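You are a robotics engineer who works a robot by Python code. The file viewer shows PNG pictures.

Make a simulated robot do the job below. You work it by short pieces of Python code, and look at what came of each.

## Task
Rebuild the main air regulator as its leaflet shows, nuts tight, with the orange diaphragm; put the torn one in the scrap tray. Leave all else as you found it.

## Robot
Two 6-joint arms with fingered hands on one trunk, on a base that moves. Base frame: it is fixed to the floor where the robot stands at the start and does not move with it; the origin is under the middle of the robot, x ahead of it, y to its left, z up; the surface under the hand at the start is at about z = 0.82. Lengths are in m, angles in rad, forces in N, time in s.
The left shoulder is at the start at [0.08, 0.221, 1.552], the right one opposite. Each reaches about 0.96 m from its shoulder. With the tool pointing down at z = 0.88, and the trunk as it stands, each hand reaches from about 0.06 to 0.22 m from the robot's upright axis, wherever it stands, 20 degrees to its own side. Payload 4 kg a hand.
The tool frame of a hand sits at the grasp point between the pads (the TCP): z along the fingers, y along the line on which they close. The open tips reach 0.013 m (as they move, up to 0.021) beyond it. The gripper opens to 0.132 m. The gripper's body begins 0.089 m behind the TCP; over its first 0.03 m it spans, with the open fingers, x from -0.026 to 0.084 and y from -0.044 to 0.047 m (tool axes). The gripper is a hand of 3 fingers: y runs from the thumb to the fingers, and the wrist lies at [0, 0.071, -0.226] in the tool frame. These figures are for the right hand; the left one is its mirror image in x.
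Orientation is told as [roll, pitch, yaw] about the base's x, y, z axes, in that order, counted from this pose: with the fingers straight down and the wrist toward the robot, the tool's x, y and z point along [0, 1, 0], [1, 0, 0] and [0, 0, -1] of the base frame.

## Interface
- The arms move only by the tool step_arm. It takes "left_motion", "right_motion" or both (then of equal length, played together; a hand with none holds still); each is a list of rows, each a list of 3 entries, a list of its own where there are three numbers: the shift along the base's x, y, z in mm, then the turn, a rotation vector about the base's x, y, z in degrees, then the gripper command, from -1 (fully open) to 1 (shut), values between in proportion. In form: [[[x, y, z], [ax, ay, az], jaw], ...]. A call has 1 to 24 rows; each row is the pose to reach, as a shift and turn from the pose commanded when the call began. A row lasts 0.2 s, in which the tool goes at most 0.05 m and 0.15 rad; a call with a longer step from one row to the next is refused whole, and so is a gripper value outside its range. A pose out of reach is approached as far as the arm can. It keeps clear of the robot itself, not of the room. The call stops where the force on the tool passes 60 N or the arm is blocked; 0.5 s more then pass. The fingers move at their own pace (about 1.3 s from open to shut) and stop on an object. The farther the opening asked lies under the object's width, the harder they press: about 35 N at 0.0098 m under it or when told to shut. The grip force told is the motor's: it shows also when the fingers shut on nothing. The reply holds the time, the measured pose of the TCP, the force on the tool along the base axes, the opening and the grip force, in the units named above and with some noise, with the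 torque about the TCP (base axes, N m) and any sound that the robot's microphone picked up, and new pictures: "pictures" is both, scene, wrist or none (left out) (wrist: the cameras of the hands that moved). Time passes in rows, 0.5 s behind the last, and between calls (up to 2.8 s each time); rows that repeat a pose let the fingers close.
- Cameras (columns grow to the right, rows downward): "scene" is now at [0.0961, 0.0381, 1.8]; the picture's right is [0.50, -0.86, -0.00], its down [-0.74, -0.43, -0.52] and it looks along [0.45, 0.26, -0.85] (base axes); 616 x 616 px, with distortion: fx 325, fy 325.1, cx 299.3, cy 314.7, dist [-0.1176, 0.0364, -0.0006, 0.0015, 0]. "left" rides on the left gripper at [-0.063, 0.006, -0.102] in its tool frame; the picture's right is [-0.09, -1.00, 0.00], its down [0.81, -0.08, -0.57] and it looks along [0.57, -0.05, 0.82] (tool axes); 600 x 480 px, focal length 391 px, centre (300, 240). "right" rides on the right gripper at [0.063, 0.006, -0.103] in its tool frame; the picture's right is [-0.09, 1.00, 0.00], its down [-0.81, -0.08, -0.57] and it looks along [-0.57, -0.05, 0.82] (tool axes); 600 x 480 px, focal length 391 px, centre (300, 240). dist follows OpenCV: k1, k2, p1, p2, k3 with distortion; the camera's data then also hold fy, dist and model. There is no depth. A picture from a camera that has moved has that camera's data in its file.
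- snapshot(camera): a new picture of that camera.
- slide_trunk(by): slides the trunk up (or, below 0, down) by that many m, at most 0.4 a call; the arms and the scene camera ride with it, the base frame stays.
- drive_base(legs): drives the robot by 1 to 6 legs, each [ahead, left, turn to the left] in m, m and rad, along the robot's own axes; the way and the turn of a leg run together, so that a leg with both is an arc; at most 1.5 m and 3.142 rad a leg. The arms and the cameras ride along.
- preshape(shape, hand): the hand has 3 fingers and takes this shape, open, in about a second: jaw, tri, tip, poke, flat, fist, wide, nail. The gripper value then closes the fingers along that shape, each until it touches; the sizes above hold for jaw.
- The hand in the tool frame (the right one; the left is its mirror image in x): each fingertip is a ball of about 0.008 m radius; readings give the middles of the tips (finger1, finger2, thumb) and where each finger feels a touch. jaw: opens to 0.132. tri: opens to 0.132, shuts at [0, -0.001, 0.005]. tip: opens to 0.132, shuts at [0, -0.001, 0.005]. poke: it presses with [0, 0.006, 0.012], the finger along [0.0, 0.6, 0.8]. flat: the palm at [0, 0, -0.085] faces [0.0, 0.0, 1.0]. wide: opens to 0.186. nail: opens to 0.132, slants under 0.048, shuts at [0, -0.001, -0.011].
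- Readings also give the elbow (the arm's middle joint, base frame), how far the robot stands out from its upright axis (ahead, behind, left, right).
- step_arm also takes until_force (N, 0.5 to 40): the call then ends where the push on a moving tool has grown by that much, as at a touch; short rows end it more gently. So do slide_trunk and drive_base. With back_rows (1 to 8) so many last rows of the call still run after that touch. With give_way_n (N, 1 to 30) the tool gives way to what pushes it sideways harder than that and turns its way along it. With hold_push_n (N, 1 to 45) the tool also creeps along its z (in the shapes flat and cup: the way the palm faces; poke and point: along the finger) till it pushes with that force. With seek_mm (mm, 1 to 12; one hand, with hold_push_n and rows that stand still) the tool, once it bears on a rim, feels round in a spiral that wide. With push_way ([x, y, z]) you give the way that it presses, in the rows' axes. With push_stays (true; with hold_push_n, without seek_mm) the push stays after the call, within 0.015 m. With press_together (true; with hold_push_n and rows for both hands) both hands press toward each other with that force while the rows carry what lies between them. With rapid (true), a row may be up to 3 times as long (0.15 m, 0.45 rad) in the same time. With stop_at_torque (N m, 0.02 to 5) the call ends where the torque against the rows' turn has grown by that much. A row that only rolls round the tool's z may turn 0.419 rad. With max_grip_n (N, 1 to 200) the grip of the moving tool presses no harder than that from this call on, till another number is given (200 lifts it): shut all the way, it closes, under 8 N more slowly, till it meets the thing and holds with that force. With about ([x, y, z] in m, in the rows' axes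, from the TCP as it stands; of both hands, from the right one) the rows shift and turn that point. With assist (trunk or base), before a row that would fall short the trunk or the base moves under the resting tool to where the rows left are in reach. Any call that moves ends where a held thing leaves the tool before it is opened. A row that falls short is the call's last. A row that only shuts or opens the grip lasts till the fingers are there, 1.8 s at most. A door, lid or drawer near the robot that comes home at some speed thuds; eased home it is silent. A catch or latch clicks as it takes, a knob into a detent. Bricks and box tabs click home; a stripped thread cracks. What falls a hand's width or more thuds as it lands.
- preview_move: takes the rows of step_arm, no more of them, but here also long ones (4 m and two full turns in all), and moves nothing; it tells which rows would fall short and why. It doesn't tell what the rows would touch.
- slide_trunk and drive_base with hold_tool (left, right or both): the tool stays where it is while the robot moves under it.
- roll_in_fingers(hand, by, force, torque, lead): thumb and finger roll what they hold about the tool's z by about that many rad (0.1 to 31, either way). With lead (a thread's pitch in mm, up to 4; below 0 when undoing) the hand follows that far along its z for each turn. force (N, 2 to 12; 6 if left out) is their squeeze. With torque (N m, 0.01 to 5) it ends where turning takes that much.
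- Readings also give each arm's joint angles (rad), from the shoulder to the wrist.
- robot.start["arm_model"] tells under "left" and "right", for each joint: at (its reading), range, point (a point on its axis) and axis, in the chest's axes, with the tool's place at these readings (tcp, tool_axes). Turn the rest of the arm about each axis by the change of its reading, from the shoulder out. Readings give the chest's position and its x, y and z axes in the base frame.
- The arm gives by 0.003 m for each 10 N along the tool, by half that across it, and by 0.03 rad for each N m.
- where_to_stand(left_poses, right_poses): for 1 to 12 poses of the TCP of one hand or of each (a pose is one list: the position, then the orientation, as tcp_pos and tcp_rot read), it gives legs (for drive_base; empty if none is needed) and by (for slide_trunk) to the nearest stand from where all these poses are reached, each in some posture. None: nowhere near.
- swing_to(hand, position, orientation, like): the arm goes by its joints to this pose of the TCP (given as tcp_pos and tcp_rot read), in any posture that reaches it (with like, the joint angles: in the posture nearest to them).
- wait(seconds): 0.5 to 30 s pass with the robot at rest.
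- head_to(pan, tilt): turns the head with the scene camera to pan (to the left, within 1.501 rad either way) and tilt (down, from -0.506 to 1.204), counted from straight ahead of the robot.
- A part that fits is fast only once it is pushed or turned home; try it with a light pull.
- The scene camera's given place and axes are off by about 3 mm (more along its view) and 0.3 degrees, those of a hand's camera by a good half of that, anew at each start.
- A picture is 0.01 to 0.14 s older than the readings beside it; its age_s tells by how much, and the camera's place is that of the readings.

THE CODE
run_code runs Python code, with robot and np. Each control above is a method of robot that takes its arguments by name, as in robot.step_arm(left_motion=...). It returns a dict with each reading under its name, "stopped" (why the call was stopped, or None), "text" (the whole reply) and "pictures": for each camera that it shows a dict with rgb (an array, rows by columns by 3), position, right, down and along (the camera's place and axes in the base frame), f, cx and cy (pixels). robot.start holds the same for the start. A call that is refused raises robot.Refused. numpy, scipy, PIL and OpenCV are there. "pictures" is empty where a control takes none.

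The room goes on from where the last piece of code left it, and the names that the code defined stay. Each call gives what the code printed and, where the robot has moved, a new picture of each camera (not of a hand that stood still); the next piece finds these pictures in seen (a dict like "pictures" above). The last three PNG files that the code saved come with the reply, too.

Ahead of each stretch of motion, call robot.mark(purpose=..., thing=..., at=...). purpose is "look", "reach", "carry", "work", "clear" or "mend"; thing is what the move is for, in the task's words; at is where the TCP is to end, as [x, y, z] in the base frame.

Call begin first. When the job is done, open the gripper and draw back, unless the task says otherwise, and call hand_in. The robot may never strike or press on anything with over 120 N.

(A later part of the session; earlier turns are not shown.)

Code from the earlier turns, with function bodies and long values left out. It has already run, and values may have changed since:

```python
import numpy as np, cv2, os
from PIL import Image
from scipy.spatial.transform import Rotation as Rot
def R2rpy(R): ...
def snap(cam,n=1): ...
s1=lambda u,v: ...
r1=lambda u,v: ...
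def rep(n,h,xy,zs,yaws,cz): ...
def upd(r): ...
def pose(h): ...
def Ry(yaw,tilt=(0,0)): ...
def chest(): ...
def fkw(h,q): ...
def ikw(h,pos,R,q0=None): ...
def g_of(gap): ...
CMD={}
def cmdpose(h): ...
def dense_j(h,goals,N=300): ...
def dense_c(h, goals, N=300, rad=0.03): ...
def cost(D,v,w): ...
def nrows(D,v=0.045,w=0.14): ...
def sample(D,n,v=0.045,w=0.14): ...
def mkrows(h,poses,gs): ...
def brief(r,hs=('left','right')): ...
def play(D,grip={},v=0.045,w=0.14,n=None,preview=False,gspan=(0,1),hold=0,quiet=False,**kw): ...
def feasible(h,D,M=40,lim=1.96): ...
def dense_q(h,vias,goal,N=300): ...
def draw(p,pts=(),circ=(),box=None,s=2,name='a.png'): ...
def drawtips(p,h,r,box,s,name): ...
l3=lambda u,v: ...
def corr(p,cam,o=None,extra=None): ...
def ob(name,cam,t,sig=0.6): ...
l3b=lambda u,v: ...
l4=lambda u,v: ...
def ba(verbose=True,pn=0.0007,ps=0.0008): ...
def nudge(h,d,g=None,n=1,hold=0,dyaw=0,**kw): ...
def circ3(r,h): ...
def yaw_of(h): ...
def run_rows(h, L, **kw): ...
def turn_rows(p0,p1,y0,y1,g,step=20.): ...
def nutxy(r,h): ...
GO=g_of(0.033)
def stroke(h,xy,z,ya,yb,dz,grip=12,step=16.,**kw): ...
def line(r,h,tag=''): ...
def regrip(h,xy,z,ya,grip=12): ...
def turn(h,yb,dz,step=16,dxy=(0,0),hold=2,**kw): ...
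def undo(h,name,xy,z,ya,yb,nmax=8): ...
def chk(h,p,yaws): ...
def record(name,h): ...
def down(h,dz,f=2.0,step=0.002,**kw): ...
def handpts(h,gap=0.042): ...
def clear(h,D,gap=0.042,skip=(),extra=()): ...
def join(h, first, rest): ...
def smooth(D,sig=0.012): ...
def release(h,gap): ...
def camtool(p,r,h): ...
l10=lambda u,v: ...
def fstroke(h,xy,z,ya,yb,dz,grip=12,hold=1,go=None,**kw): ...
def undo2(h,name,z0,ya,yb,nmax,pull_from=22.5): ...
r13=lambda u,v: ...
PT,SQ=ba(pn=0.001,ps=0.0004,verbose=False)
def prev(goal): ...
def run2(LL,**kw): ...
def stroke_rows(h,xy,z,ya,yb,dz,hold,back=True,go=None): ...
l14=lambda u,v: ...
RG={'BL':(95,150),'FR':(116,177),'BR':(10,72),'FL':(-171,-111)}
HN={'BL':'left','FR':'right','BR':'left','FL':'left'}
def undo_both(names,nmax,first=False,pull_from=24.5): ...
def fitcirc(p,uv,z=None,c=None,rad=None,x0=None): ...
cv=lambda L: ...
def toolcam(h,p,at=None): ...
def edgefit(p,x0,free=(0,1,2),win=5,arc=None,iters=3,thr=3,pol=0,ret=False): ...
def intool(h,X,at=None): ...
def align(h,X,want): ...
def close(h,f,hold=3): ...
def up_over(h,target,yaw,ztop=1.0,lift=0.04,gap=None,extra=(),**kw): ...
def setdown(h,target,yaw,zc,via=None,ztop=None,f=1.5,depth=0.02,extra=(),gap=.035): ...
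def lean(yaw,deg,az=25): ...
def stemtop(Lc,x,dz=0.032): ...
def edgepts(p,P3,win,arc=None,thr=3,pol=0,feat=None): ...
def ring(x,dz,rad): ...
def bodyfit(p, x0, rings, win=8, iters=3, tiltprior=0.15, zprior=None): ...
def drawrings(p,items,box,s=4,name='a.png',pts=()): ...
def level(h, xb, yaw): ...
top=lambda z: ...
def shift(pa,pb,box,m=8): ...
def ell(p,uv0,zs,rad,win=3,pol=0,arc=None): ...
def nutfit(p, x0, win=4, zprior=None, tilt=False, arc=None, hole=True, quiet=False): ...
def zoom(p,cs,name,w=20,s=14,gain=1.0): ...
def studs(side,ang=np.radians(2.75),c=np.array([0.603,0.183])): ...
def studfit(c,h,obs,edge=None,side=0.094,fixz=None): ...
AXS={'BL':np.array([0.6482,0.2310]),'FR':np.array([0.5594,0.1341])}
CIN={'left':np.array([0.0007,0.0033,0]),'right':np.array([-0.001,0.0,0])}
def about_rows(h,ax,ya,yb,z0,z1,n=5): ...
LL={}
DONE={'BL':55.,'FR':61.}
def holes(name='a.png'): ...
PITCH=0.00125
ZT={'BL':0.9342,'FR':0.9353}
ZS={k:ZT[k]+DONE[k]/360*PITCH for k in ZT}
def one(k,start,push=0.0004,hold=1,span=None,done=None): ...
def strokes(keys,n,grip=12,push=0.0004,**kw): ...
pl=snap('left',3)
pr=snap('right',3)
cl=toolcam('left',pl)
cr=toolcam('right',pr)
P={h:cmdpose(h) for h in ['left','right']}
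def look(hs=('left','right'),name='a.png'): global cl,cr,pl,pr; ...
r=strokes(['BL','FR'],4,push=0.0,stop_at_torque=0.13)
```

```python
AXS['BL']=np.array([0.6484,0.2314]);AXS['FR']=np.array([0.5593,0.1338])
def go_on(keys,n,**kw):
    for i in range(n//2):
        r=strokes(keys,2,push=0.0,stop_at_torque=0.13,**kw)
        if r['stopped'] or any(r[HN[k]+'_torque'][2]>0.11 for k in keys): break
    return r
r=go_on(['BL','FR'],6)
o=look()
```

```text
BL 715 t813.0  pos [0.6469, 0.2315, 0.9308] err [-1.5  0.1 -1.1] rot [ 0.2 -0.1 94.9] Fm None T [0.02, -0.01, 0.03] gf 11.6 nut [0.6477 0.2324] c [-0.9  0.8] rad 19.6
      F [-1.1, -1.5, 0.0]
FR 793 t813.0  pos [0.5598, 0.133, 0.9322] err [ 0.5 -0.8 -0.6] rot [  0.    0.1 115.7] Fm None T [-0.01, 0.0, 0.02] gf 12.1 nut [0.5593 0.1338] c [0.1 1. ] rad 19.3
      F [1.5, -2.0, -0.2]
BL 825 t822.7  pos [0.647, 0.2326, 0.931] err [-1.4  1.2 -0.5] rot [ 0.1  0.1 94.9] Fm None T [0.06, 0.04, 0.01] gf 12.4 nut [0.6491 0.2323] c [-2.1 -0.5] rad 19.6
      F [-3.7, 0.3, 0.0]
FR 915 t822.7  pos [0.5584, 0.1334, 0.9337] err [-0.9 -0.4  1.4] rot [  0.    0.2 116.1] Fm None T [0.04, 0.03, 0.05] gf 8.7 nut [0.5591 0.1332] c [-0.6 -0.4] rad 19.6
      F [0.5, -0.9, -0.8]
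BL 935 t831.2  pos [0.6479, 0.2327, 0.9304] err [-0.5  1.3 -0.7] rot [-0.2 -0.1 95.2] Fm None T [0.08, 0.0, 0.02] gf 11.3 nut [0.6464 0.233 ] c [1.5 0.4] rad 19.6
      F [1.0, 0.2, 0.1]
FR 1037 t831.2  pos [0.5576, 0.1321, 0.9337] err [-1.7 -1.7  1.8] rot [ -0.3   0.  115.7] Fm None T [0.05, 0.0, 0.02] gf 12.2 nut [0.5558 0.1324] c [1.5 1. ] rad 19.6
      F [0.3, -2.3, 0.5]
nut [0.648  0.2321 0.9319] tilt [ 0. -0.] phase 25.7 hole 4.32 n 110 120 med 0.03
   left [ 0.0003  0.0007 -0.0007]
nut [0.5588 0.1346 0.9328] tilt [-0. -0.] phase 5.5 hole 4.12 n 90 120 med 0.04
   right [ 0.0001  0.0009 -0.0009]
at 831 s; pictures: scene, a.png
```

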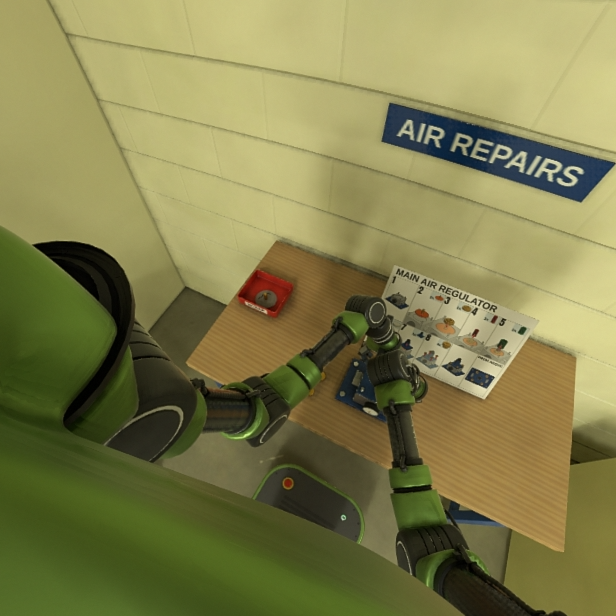

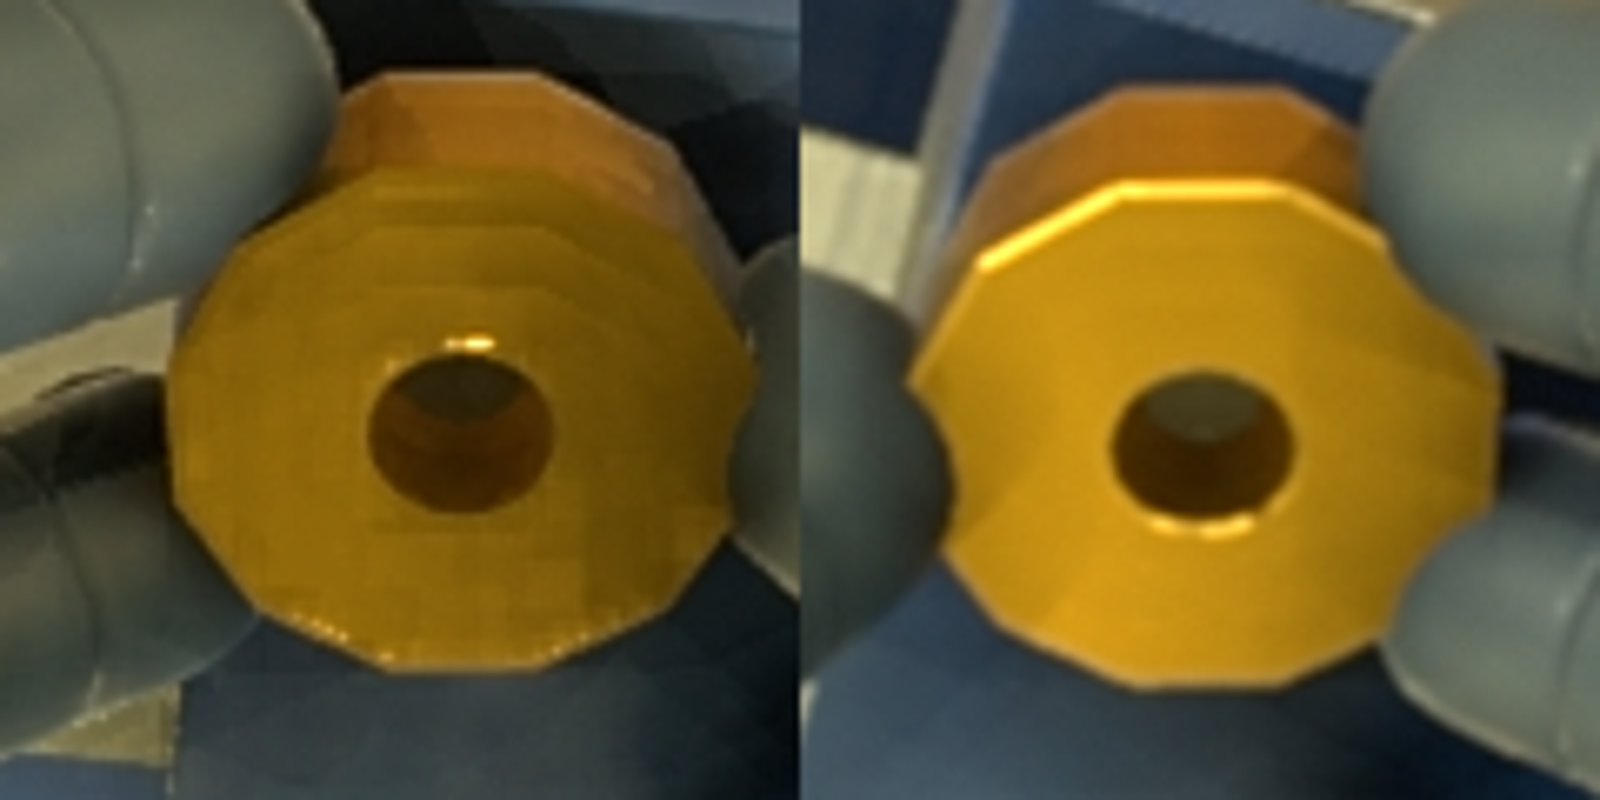

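```python
r=go_on(['BL','FR'],4)
o=look()
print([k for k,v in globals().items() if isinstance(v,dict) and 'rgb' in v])
```

```text
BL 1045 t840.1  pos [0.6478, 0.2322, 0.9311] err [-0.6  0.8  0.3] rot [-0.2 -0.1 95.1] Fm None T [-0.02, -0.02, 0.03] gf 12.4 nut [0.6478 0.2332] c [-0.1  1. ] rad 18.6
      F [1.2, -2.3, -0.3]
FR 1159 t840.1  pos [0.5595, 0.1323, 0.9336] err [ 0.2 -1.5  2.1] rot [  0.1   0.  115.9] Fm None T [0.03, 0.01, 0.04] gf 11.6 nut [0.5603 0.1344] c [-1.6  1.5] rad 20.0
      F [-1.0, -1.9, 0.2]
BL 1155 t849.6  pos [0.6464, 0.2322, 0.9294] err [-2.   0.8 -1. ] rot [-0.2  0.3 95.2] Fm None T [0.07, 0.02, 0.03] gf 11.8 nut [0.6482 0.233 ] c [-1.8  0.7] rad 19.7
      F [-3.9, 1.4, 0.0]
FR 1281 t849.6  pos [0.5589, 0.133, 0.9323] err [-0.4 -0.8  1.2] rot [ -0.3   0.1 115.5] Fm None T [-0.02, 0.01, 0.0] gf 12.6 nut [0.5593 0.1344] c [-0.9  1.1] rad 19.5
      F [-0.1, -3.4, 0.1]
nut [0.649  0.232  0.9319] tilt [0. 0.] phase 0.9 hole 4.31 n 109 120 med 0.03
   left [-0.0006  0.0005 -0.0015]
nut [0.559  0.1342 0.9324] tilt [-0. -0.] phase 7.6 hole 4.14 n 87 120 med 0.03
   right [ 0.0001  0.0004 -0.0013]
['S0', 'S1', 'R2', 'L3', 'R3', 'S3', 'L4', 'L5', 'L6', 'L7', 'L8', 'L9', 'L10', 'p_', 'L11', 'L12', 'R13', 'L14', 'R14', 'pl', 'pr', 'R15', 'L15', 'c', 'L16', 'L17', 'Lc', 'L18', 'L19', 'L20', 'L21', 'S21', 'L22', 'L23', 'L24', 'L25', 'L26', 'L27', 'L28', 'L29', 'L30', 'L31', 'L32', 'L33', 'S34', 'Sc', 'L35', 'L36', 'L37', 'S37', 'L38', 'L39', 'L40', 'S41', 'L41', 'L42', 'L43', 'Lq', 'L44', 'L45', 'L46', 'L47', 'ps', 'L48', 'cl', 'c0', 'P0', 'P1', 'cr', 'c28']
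at 850 s; pictures: scene, a.png
```

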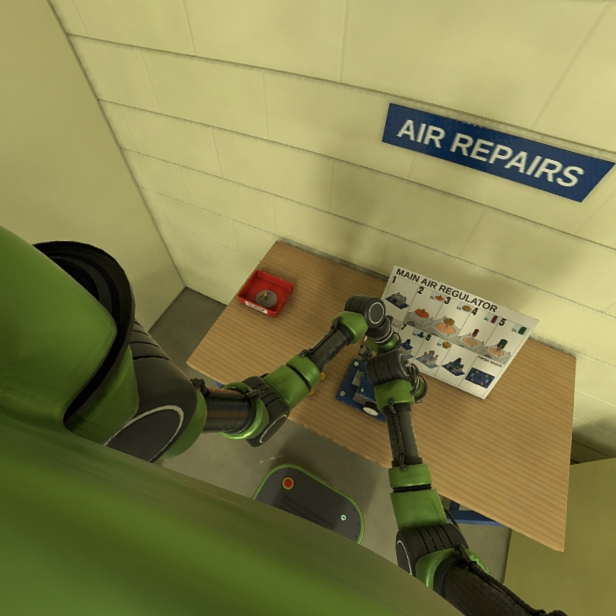

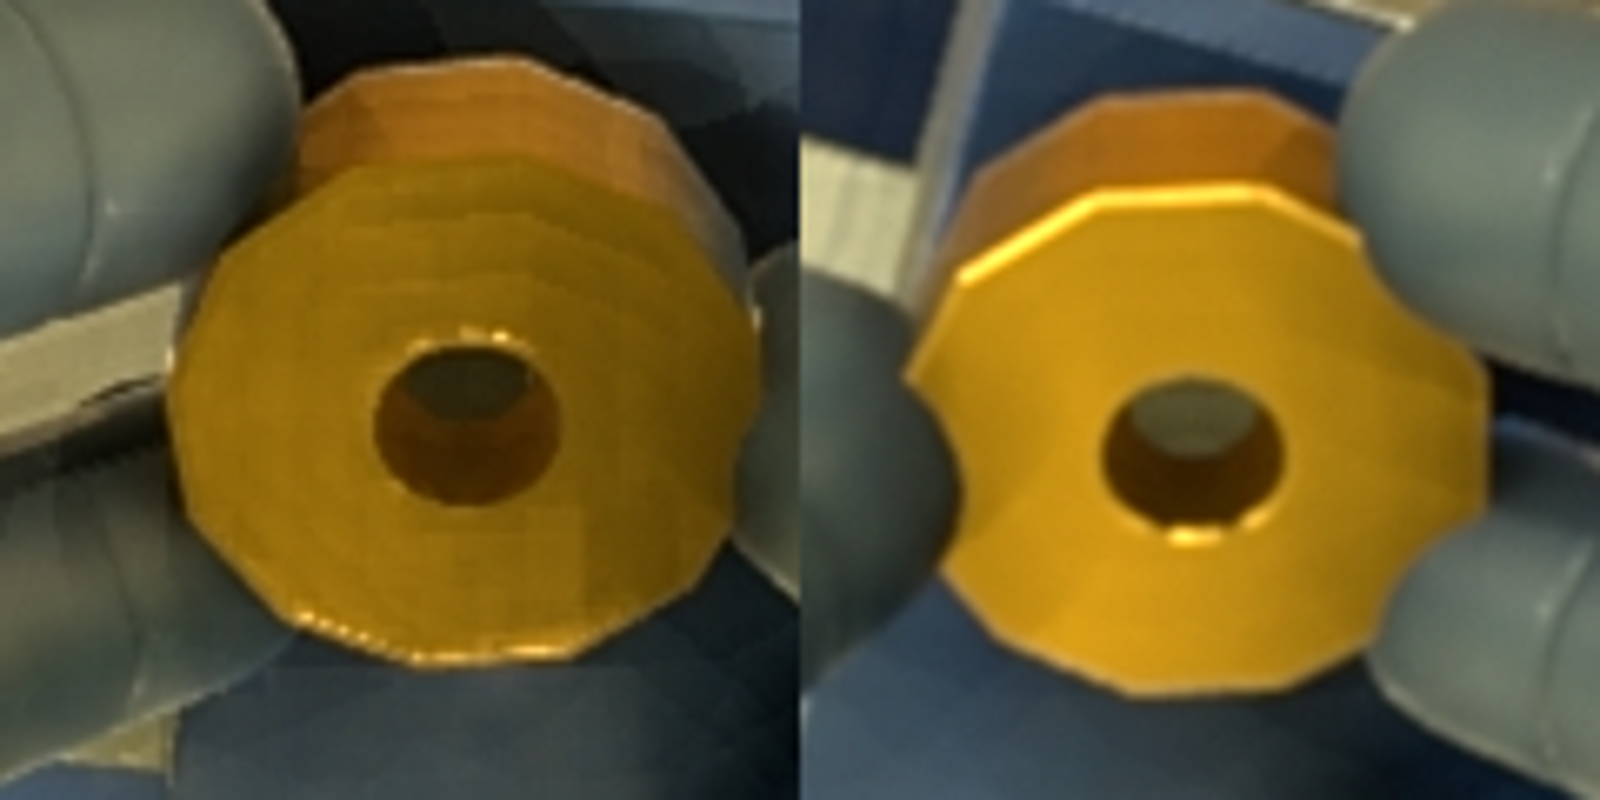

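```python
names=['L4','L5','L6','L7','L8','L9','L10','L11','L12','R13','L14','R14','R15','L15','L16']
T=[]
for n in names:
    p=globals()[n];t=np.array(Image.fromarray(np.clip(p['rgb'][140:270,235:365]*1.5,0,255).astype(np.uint8)).resize((390,390),Image.BICUBIC))
    cv2.putText(t,n+' z%.3f'%(p['position'][2]-0.1025),(5,25),0,0.8,(0,255,255),2);T.append(t)
Image.fromarray(np.vstack([np.hstack(T[i:i+5]) for i in (0,5,10)])).save('a.png')
```

```text
at 850 s; pictures: a.png
```

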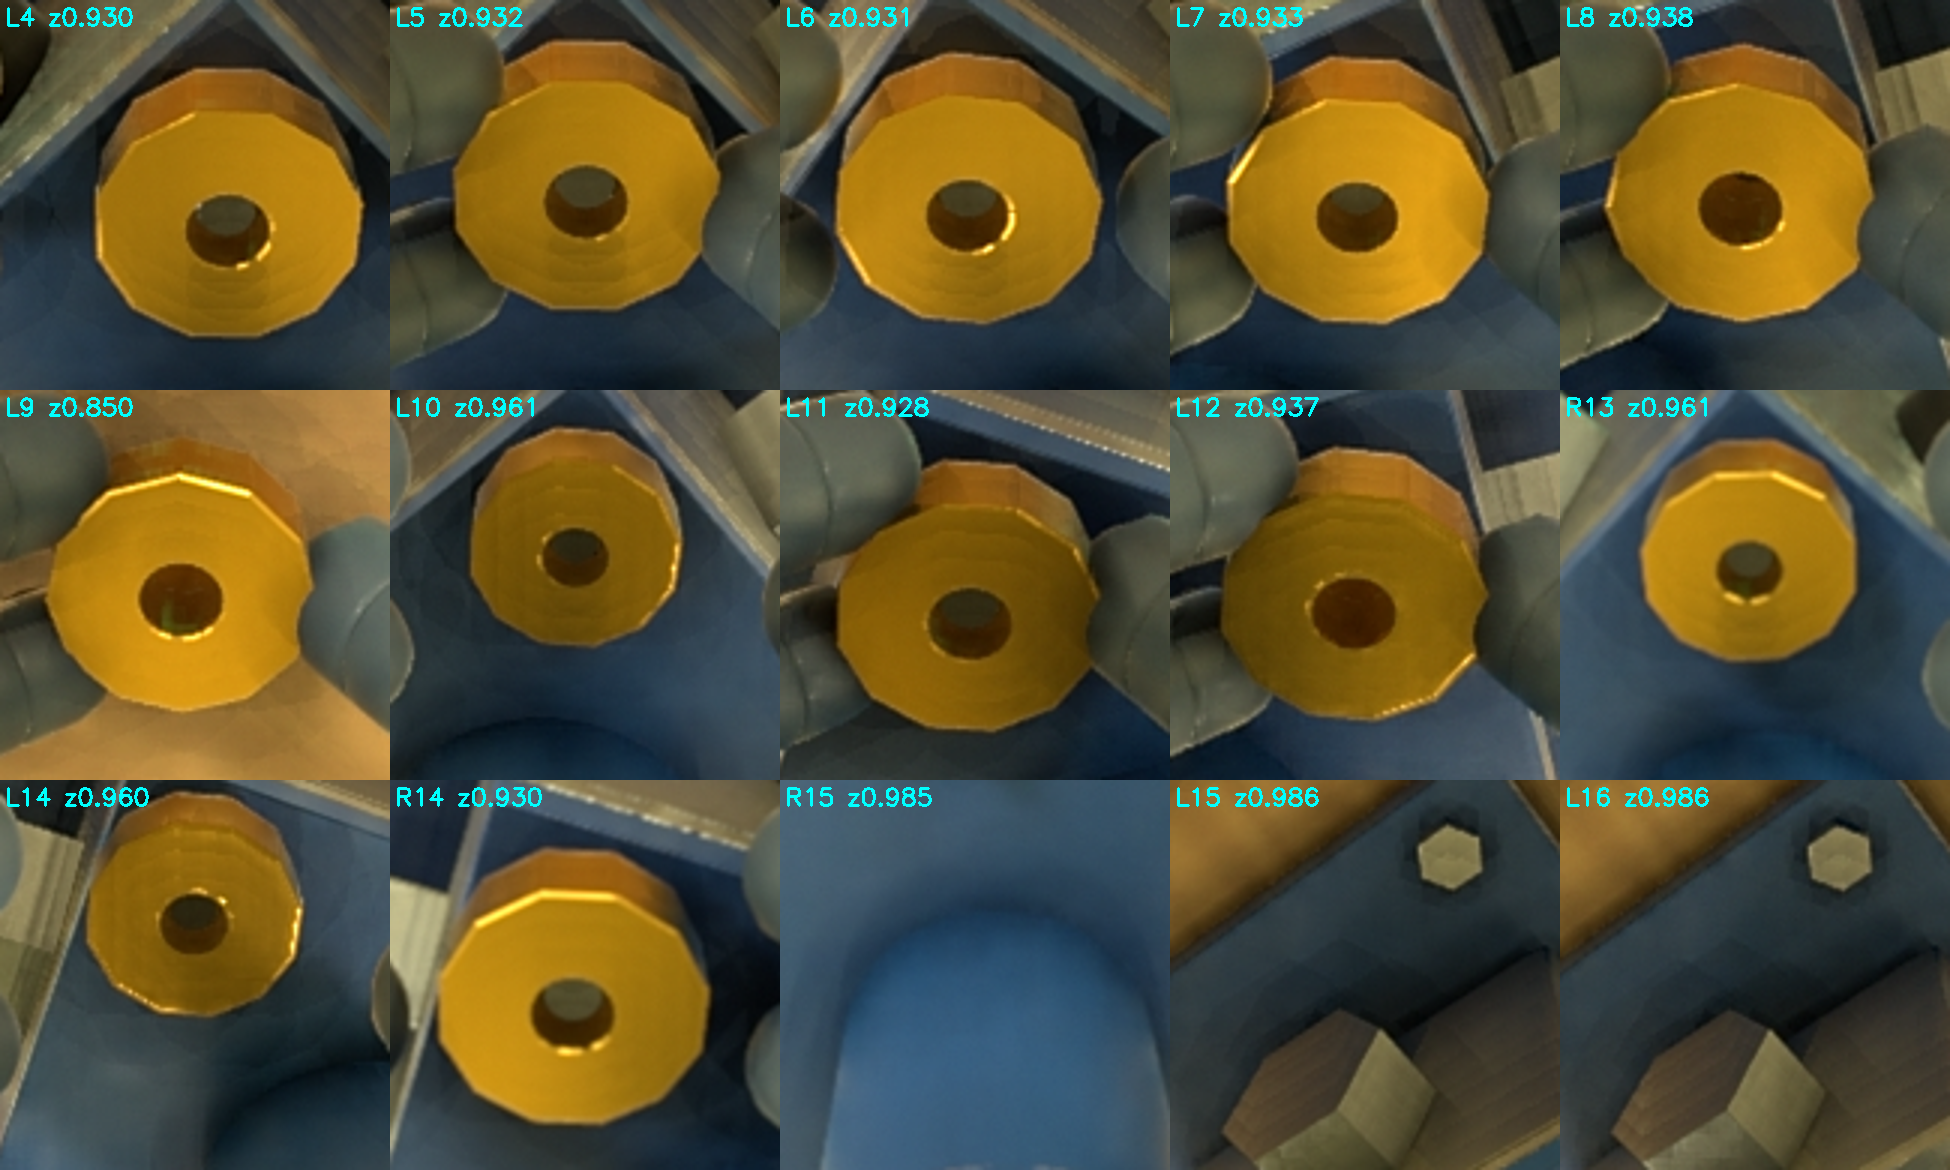

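```python
r=go_on(['BL','FR'],2)
if not r['stopped']:
    for i in range(5):
        r=strokes(['BL','FR'],1,push=0.0,stop_at_torque=0.11)
        if r['stopped'] or any(r[h+'_torque'][2]>0.09 for h in ['left','right']): break
brief(r)
o=look()
```

```text
BL 1265 t859.7  pos [0.6465, 0.2318, 0.9293] err [-1.9  0.4 -0.7] rot [-0.1  0.3 95.1] Fm None T [-0.04, -0.02, 0.03] gf 12.1 nut [0.6461 0.2322] c [0.4 0.5] rad 19.9
      F [1.4, -0.3, 0.4]
FR 1403 t859.7  pos [0.5589, 0.1324, 0.9331] err [-0.4 -1.4  2.5] rot [ -0.1  -0.1 116. ] Fm None T [0.0, 0.01, 0.02] gf 11.6 nut [0.559 0.133] c [-0.3  0.5] rad 19.9
      F [-0.1, -1.9, -1.2]
BL 1320 t864.2  pos [0.6474, 0.2317, 0.9297] err [-1.   0.3 -0.1] rot [-0.1  0.3 95.1] Fm None T [0.03, 0.01, 0.09] gf 11.9 nut [0.646  0.2317] c [1.4 0.2] rad 19.6
      F [1.8, -1.4, -0.3]
FR 1464 t864.2  pos [0.5588, 0.1324, 0.9327] err [-0.5 -1.4  2.3] rot [  0.1   0.1 115.9] Fm None T [0.06, -0.02, 0.04] gf 11.7 nut [0.5582 0.1331] c [0.2 0.9] rad 19.3
      F [-1.1, -1.8, -0.2]
BL 1375 t868.7  pos [0.6463, 0.2312, 0.9298] err [-2.1 -0.2  0.2] rot [-0.1  0.3 95.1] Fm None T [0.04, 0.02, 0.02] gf 12.1 nut [0.6462 0.2329] c [-0.   1.7] rad 19.2
      F [-2.3, -2.8, 0.5]
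FR 1525 t868.7  pos [0.5588, 0.133, 0.932] err [-0.5 -0.8  1.8] rot [ -0.2   0.1 115.9] Fm None T [-0.01, -0.04, 0.05] gf 11.8 nut [0.5582 0.134 ] c [0.1 1.2] rad 19.1
      F [2.9, -1.5, 0.4]
BL 1430 t873.1  pos [0.6469, 0.2326, 0.9294] err [-1.5  1.2 -0. ] rot [-0.2  0.  95. ] Fm None T [-0.01, -0.02, 0.04] gf 12.1 nut [0.6484 0.2328] c [-1.5  0.1] rad 19.7
      F [-0.7, -1.5, 0.0]
FR 1586 t873.1  pos [0.5585, 0.1334, 0.9316] err [-0.8 -0.4  1.6] rot [ -0.1   0.2 115.9] Fm None T [0.03, 0.01, 0.07] gf 12.1 nut [0.5587 0.1343] c [-0.5  0.7] rad 19.8
      F [1.3, -2.9, -0.5]
BL 1485 t878.0 stopped in row 12 (right hand): the torque grew by the amount asked; the commanded pose is now the measured one pos [0.6472, 0.233, 0.9299] err [0. 0. 0.] rot [-0.1  0.2 97.3] Fm None T [-0.02, -0.04, -0.03] gf 7.9 nut [0.6487 0.2333] c [-1.5  0.1] rad 19.7
      F [1.6, -1.3, 1.2]
FR 1647 t878.0 stopped in row 12 (right hand): the torque grew by the amount asked; the commanded pose is now the measured one pos [0.5586, 0.1322, 0.9311] err [0. 0. 0.] rot [  0.    0.  119.2] Fm None T [0.01, -0.02, 0.11] gf 12.7 nut [0.5592 0.1347] c [-1.8  1.9] rad 19.5
      F [1.4, -1.9, -0.1]
STOPPED stopped in row 12 (right hand): the torque grew by the amount asked; the commanded pose is now the measured one
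t 878.0 stopped stopped in row 12 (right hand): the torque grew by the amount asked; the commanded pose is now the measured one chest z 1.5515 left_touch: [[-0.0067, 0.0124, 0.0049], [0.0083, 0.0113, 0.0051], [-0.0006, -0.013, 0.0041]] right_touch: [[0.0079, 0.0106, 0.0035], [-0.008, 0.0136, 0.0046], [0.0, -0.0112, 0.003]] left joints allow a turn about the tool's z of: [1.396, -0.873] right joints allow a turn about the tool's z of: [0.524, -1.396] stopped in row 12 (right hand): the torque grew by the amount asked; the commanded pose is now the measured one
  left pos [0.6472, 0.233, 0.9299] rot [-0.1  0.2 97.3] F [1.6, -1.3, 1.2] T [-0.02, -0.04, -0.03] gap 0.0195 gf 7.9 
    tips [[-0.0122, 0.0167, 0.0049], [0.0117, 0.0148, 0.0048], [-0.0004, -0.0196, 0.004]] q [-0.239, 0.209, 0.0, 1.365, 0.667, -1.337, 1.855]
  right pos [0.5586, 0.1322, 0.9311] rot [  0.    0.  119.2] F [1.4, -1.9, -0.1] T [0.01, -0.02, 0.11] gap 0.0202 gf 12.7 
    tips [[0.0122, 0.0155, 0.0038], [-0.0118, 0.0186, 0.0054], [0.0003, -0.0175, 0.0034]] q [-0.595, 0.042, 0.0, 1.578, -0.7, -1.662, -1.534]
nut [0.6467 0.2333 0.9309] tilt [-0. -0.] phase 23.6 hole 4.32 n 107 120 med 0.03
   left [ 0.0005  0.0004 -0.001 ]
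nut [0.5583 0.1339 0.9341] tilt [-0. -0.] phase 26.0 hole 4.16 n 60 61 med 0.06
   right [-0.0005  0.0016 -0.003 ]
at 878 s; pictures: scene, right, a.png
```

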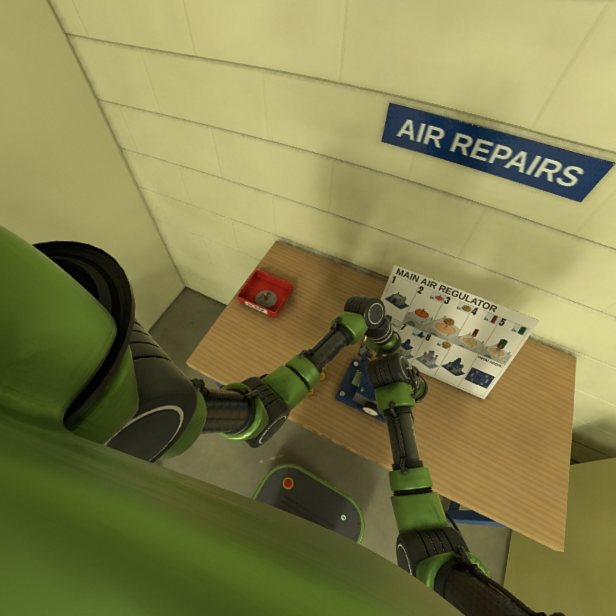

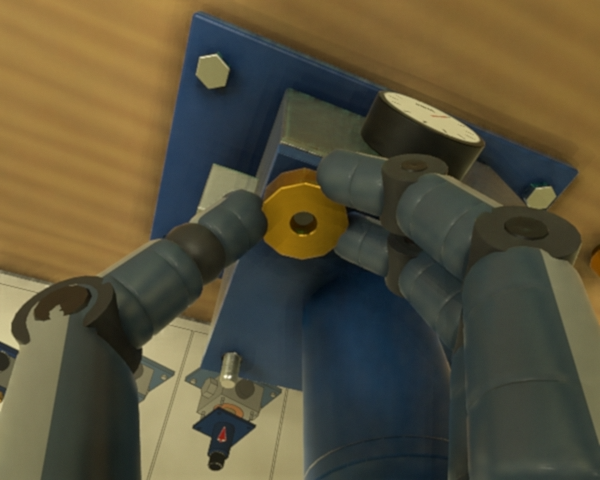

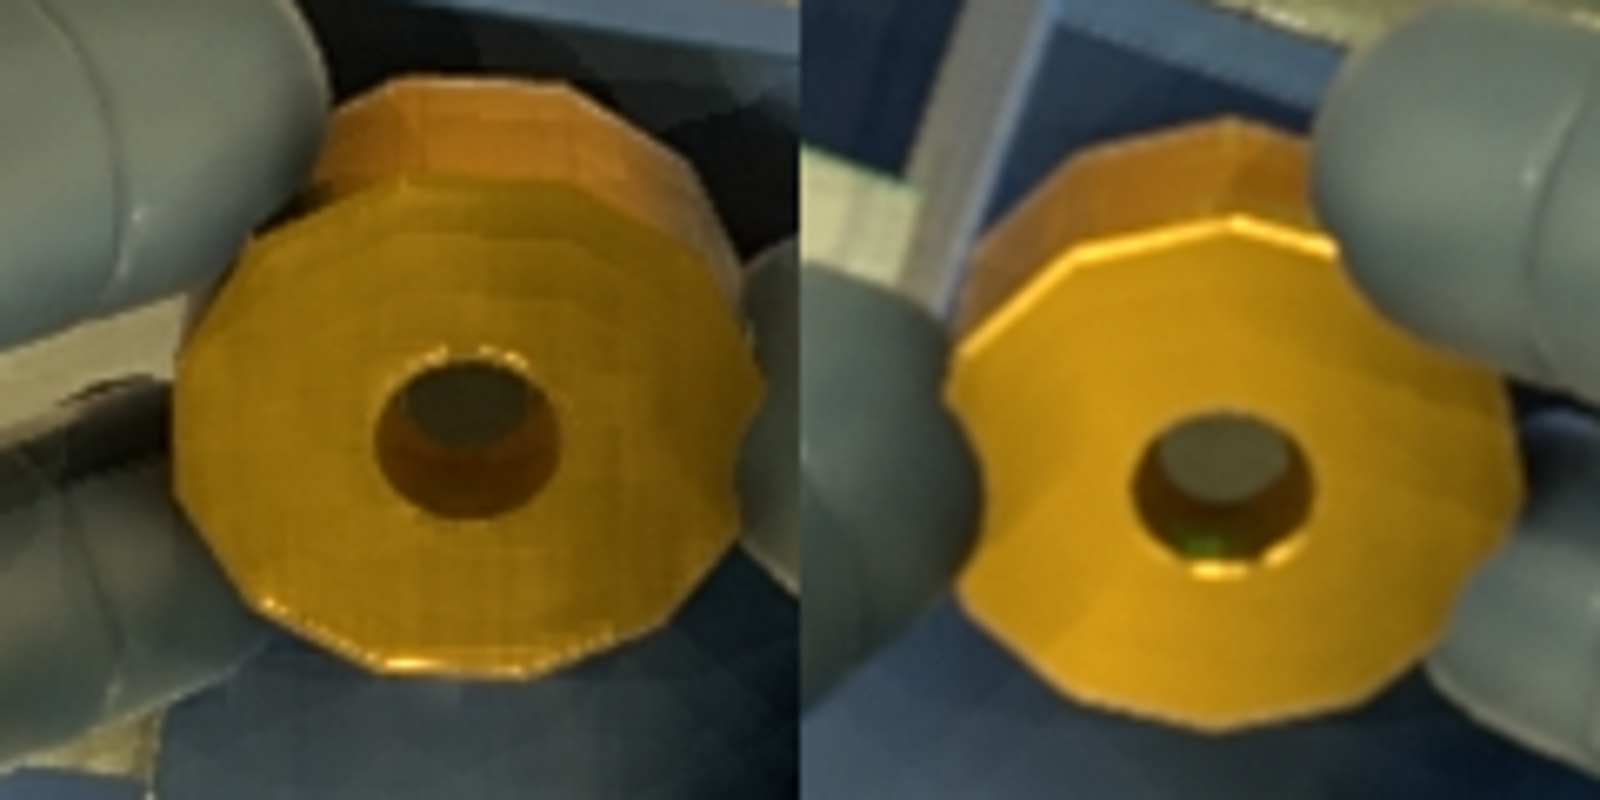

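```python
DONE['BL']-=2.3;DONE['FR']-=3.2
off={h:cmdpose(h)[0][:2]-AXS[k] for k,h in [('BL','left'),('FR','right')]};print(off)
AXS['BL']=np.array([0.6470,0.2328]);AXS['FR']=np.array([0.5584,0.1330])
ZN={'BL':0.9299,'FR':0.9316}
LL={}
for k,ya in [('BL',150),('FR',165)]:
    h=HN[k];p0,R0_=cmdpose(h);y0=yaw_of(h);pa=np.r_[AXS[k],ZN[k]]
    LL[h]=[(p0,R0_,GO)]+[(p0+(pa-p0)*(i+1)/4,Ry(y0+(ya-y0)*(i+1)/4),GO) for i in range(4)]+[(pa,Ry(ya),GO)]+[(pa,Ry(ya),1.0)]*3
r=run2(LL,max_grip_n=24)
for h in LL: line(r,h,'grip')
o0=look()
p0,R=cmdpose('right')
r=run_rows('right',[(p0,Ry(165-3*(i+1)),1.0) for i in range(14)],stop_at_torque=0.2);line(r,'right','tight')
r=upd(robot.wait(seconds=0.5));line(r,'right','hold')
o1=look(name='b.png')
```

```text
{'left': array([-0.0012,  0.0016]), 'right': array([-0.0007, -0.0016])}
grip t882.5  pos [0.6472, 0.2316, 0.9286] err [ 0.2 -1.2 -1.3] rot [ -0.2  -0.1 150.2] Fm [-0.17, -0.29, 0.28] T [0.02, 0.0, -0.06] gf 16.1 nut [0.6474 0.2332] c [-1.5  0.6] rad 19.4
grip t882.5  pos [0.5581, 0.1318, 0.931] err [-0.3 -1.2 -0.6] rot [ -0.3   0.  165. ] Fm [0.69, 0.14, 0.07] T [0.02, 0.06, 0.02] gf 16.3 nut [0.5571 0.1332] c [-1.1  1.3] rad 18.9
nut [0.6463 0.2324 0.9312] tilt [0. 0.] phase 25.5 hole 4.33 n 103 120 med 0.04
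   left [ 0.0007  0.0004 -0.0013]
nut [0.5579 0.1344 0.9328] tilt [-0. -0.] phase 23.1 hole 4.14 n 89 120 med 0.04
   right [-0.0012  0.0008 -0.0012]
tight t883.8 stopped in row 4 (right hand): the torque grew by the amount asked; the commanded pose is now the measured one pos [0.558, 0.1316, 0.9308] err [0. 0. 0.] rot [ -0.3  -0.1 158.8] Fm None T [-0.01, 0.03, 0.12] gf 23.9 nut [0.557  0.1326] c [-0.6  1.3] rad 18.6
hold t884.3  pos [0.558, 0.1316, 0.9308] err [0. 0. 0.] rot [ -0.3  -0.1 158.8] Fm [2.53, -0.48, -0.15] T [0.04, 0.01, 0.14] gf 23.9 nut [0.557  0.1326] c [-0.6  1.3] rad 18.6
nut [0.6465 0.2324 0.9314] tilt [ 0. -0.] phase 25.3 hole 4.33 n 101 120 med 0.05
   left [ 0.0006  0.0003 -0.0015]
nut [0.5575 0.1329 0.9326] tilt [-0. -0.] phase 20.9 hole 4.12 n 87 120 med 0.05
   right [-0.001   0.0009 -0.0018]
at 884 s; pictures: scene, right, left, a.png, b.png
```

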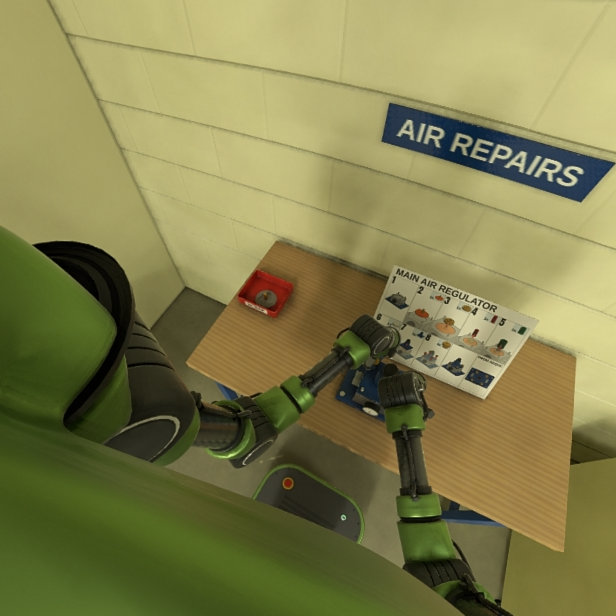

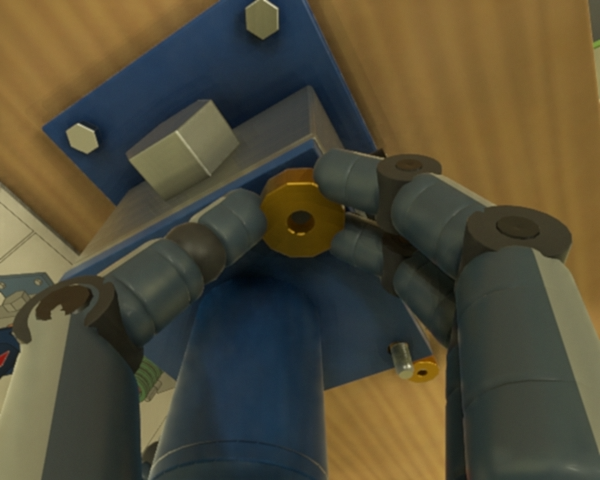

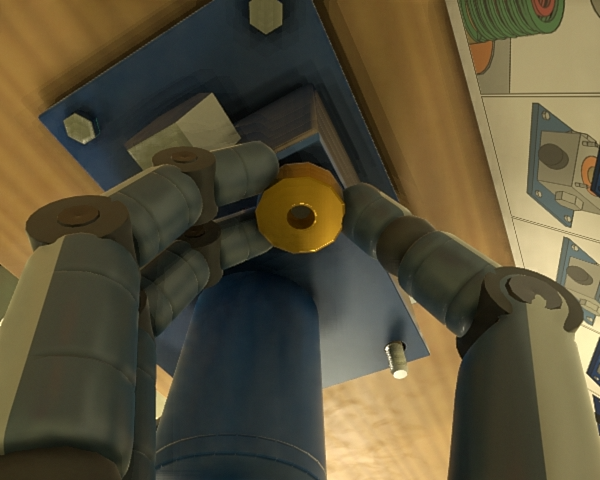

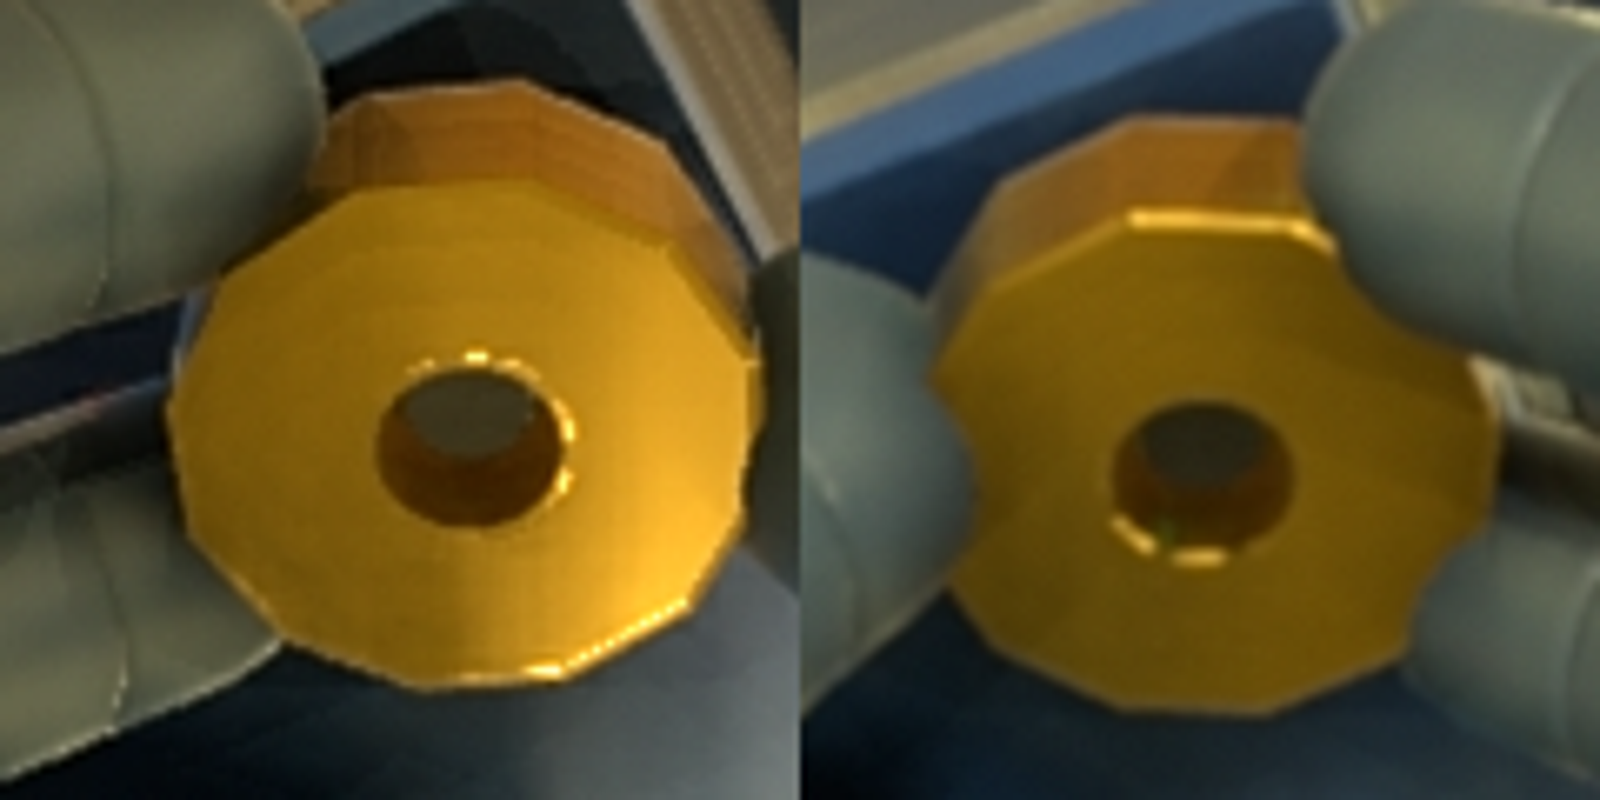

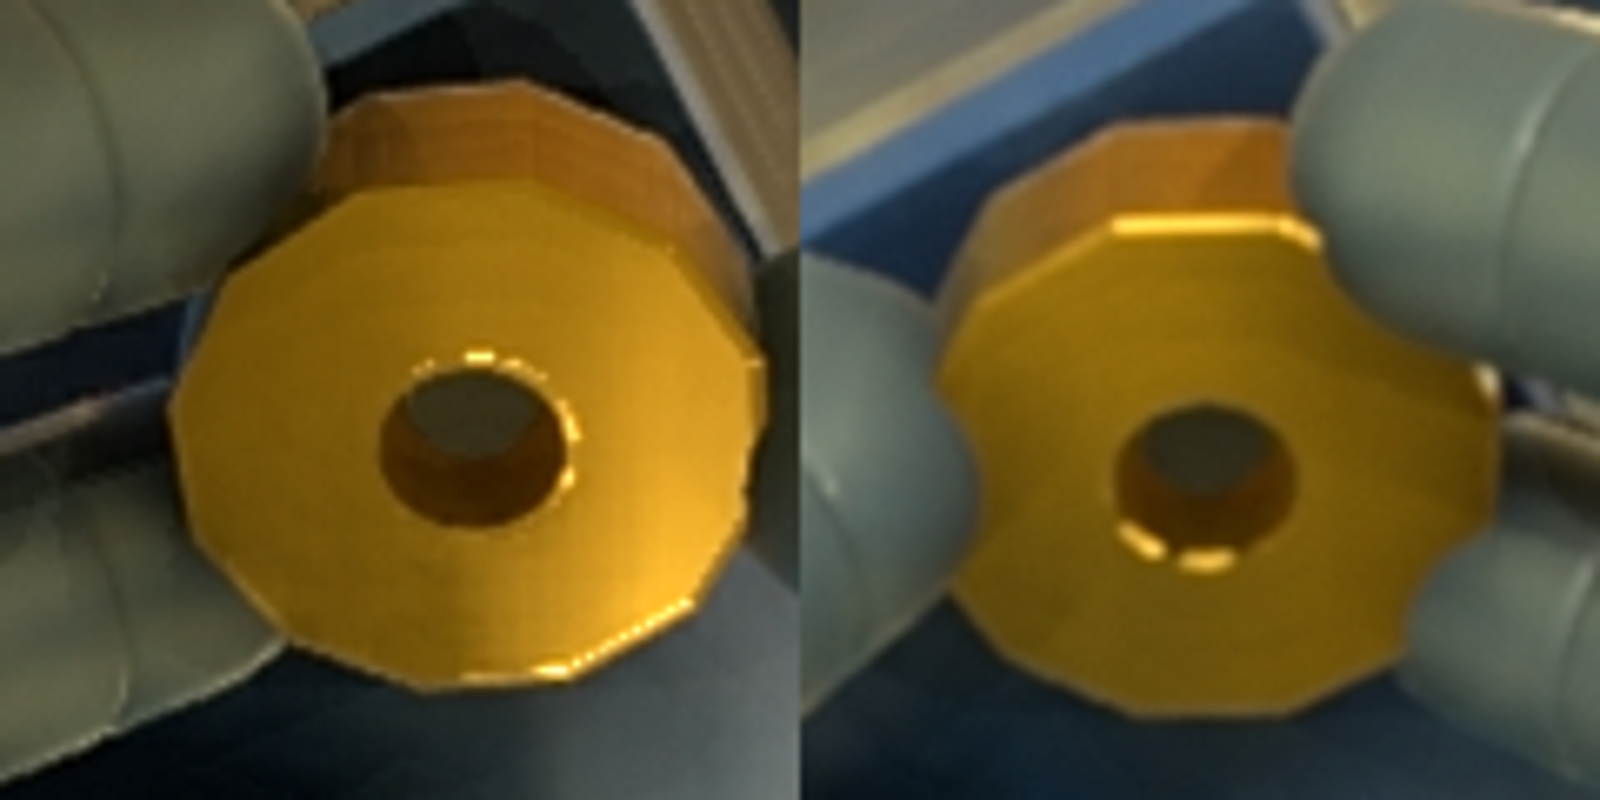

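```python
p0,R=cmdpose('right');y0=yaw_of('right')
r=run_rows('right',[(p0,Rot.from_rotvec([0,0,np.radians(-1.5*(i+1))]).as_matrix()@R,1.0) for i in range(12)],stop_at_torque=0.17);line(r,'right','tight')
r=upd(robot.wait(seconds=0.5));line(r,'right','hold');print(r['text'])
o1=look(('right',),name='b.png')
for n,h,k in [('R14','right','FR'),('R13','right','FR'),('L14','left','BL'),('L4','left','FL'),('L10','left','BR')]:
    c=corr(globals()[n],h);print(n,k,end=' ');nutfit(c,PT[k],win=9)
```

```text
tight t886.2 stopped in row 5 (right hand): the torque grew by the amount asked; the commanded pose is now the measured one pos [0.558, 0.1315, 0.9308] err [0. 0. 0.] rot [ -0.3  -0.1 153.2] Fm None T [0.01, 0.07, 0.25] gf 24.0 nut [0.5571 0.1333] c [-1.2  1.6] rad 18.9
hold t886.8  pos [0.558, 0.1315, 0.9308] err [0. 0. 0.] rot [ -0.3  -0.1 153.2] Fm [1.27, -0.93, -0.45] T [0.02, 0.03, 0.23] gf 23.8 nut [0.5571 0.1333] c [-1.2  1.6] rad 18.9
time_s: 886.8
left_tcp_pos: [0.6468, 0.2318, 0.9286]
left_tcp_rot: [-0.003, -0.003, 2.621]
left_contact_force: [-0.6, -0.2, -0.5]
left_mean force: [-0.16, -0.18, -0.25]
left_torque: [-0.02, 0.02, -0.02]
left_finger_gap: 0.0202
left_finger_force: 17.5
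left_shape: tip
left_fingertips: [[-0.0122, 0.0151, 0.0049], [0.0122, 0.0143, 0.0044], [-0.0003, -0.0203, 0.0031]]
left_touch: [[-0.0075, 0.0112, 0.0045], [0.0084, 0.0094, 0.0047], [-0.0012, -0.0137, 0.0029]]
left_joint angles: [-0.353, 0.098, 0.0, 1.504, 0.133, -0.915, 2.929]
left_elbow: [0.26, 0.3837, 1.182]
right_tcp_pos: [0.558, 0.1315, 0.9308]
right_tcp_rot: [-0.006, -0.002, 2.673]
right_contact_force: [1.1, -0.3, -1.1]
right_mean force: [1.27, -0.93, -0.45]
right_torque: [0.02, 0.03, 0.23]
right_finger_gap: 0.0172
right_finger_force: 23.8
right_shape: tip
right_fingertips: [[0.0131, 0.0139, 0.0047], [-0.0119, 0.0171, 0.0059], [-0.0005, -0.0173, 0.0041]]
right_touch: [[0.0073, 0.0115, 0.0044], [-0.0074, 0.013, 0.0052], [0.0016, -0.0123, 0.0052]]
right_joint angles: [-0.567, -0.063, 0.0, 1.695, -0.611, -1.281, -2.032]
right_elbow: [0.2013, -0.021, 1.1753]
trunk travel left (down, up): [-0.804, 0.036]
robot x, y, heading: [0.1128, 0.1913, -0.0]
stands out: [0.596, 0.29, 0.313, 0.32]
chest position: [0.1145, 0.1905, 1.5515]
chest axes: [[1.0, -0.0001, -0.0022], [0.0001, 1.0, 0.0002], [0.0022, -0.0002, 1.0]]
head pan, tilt: [0.525, 1.019]
nut [0.5568 0.1311 0.9351] tilt [ 0. -0.] phase 20.6 hole 4.18 n 60 66 med 0.11
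   right [ 0.0009  0.0009 -0.0043]
R14 FR nut [0.558  0.1339 0.9317] tilt [-0. -0.] phase 2.3 hole 4.15 n 120 120 med 0.04
R13 FR nut [0.557  0.1324 0.9329] tilt [ 0. -0.] phase 1.9 hole 4.11 n 117 120 med 0.04
L14 BL nut [0.6475 0.2315 0.9297] tilt [-0.  0.] phase 3.7 hole 4.33 n 103 120 med 0.04
L4 FL nut [0.5552 0.2271 0.9306] tilt [ 0. -0.] phase 2.4 hole 4.27 n 119 120 med 0.05
L10 BR nut [0.6531 0.1382 0.9305] tilt [ 0. -0.] phase 3.7 hole 4.28 n 109 120 med 0.05
at 887 s; pictures: scene, right, b.png
```

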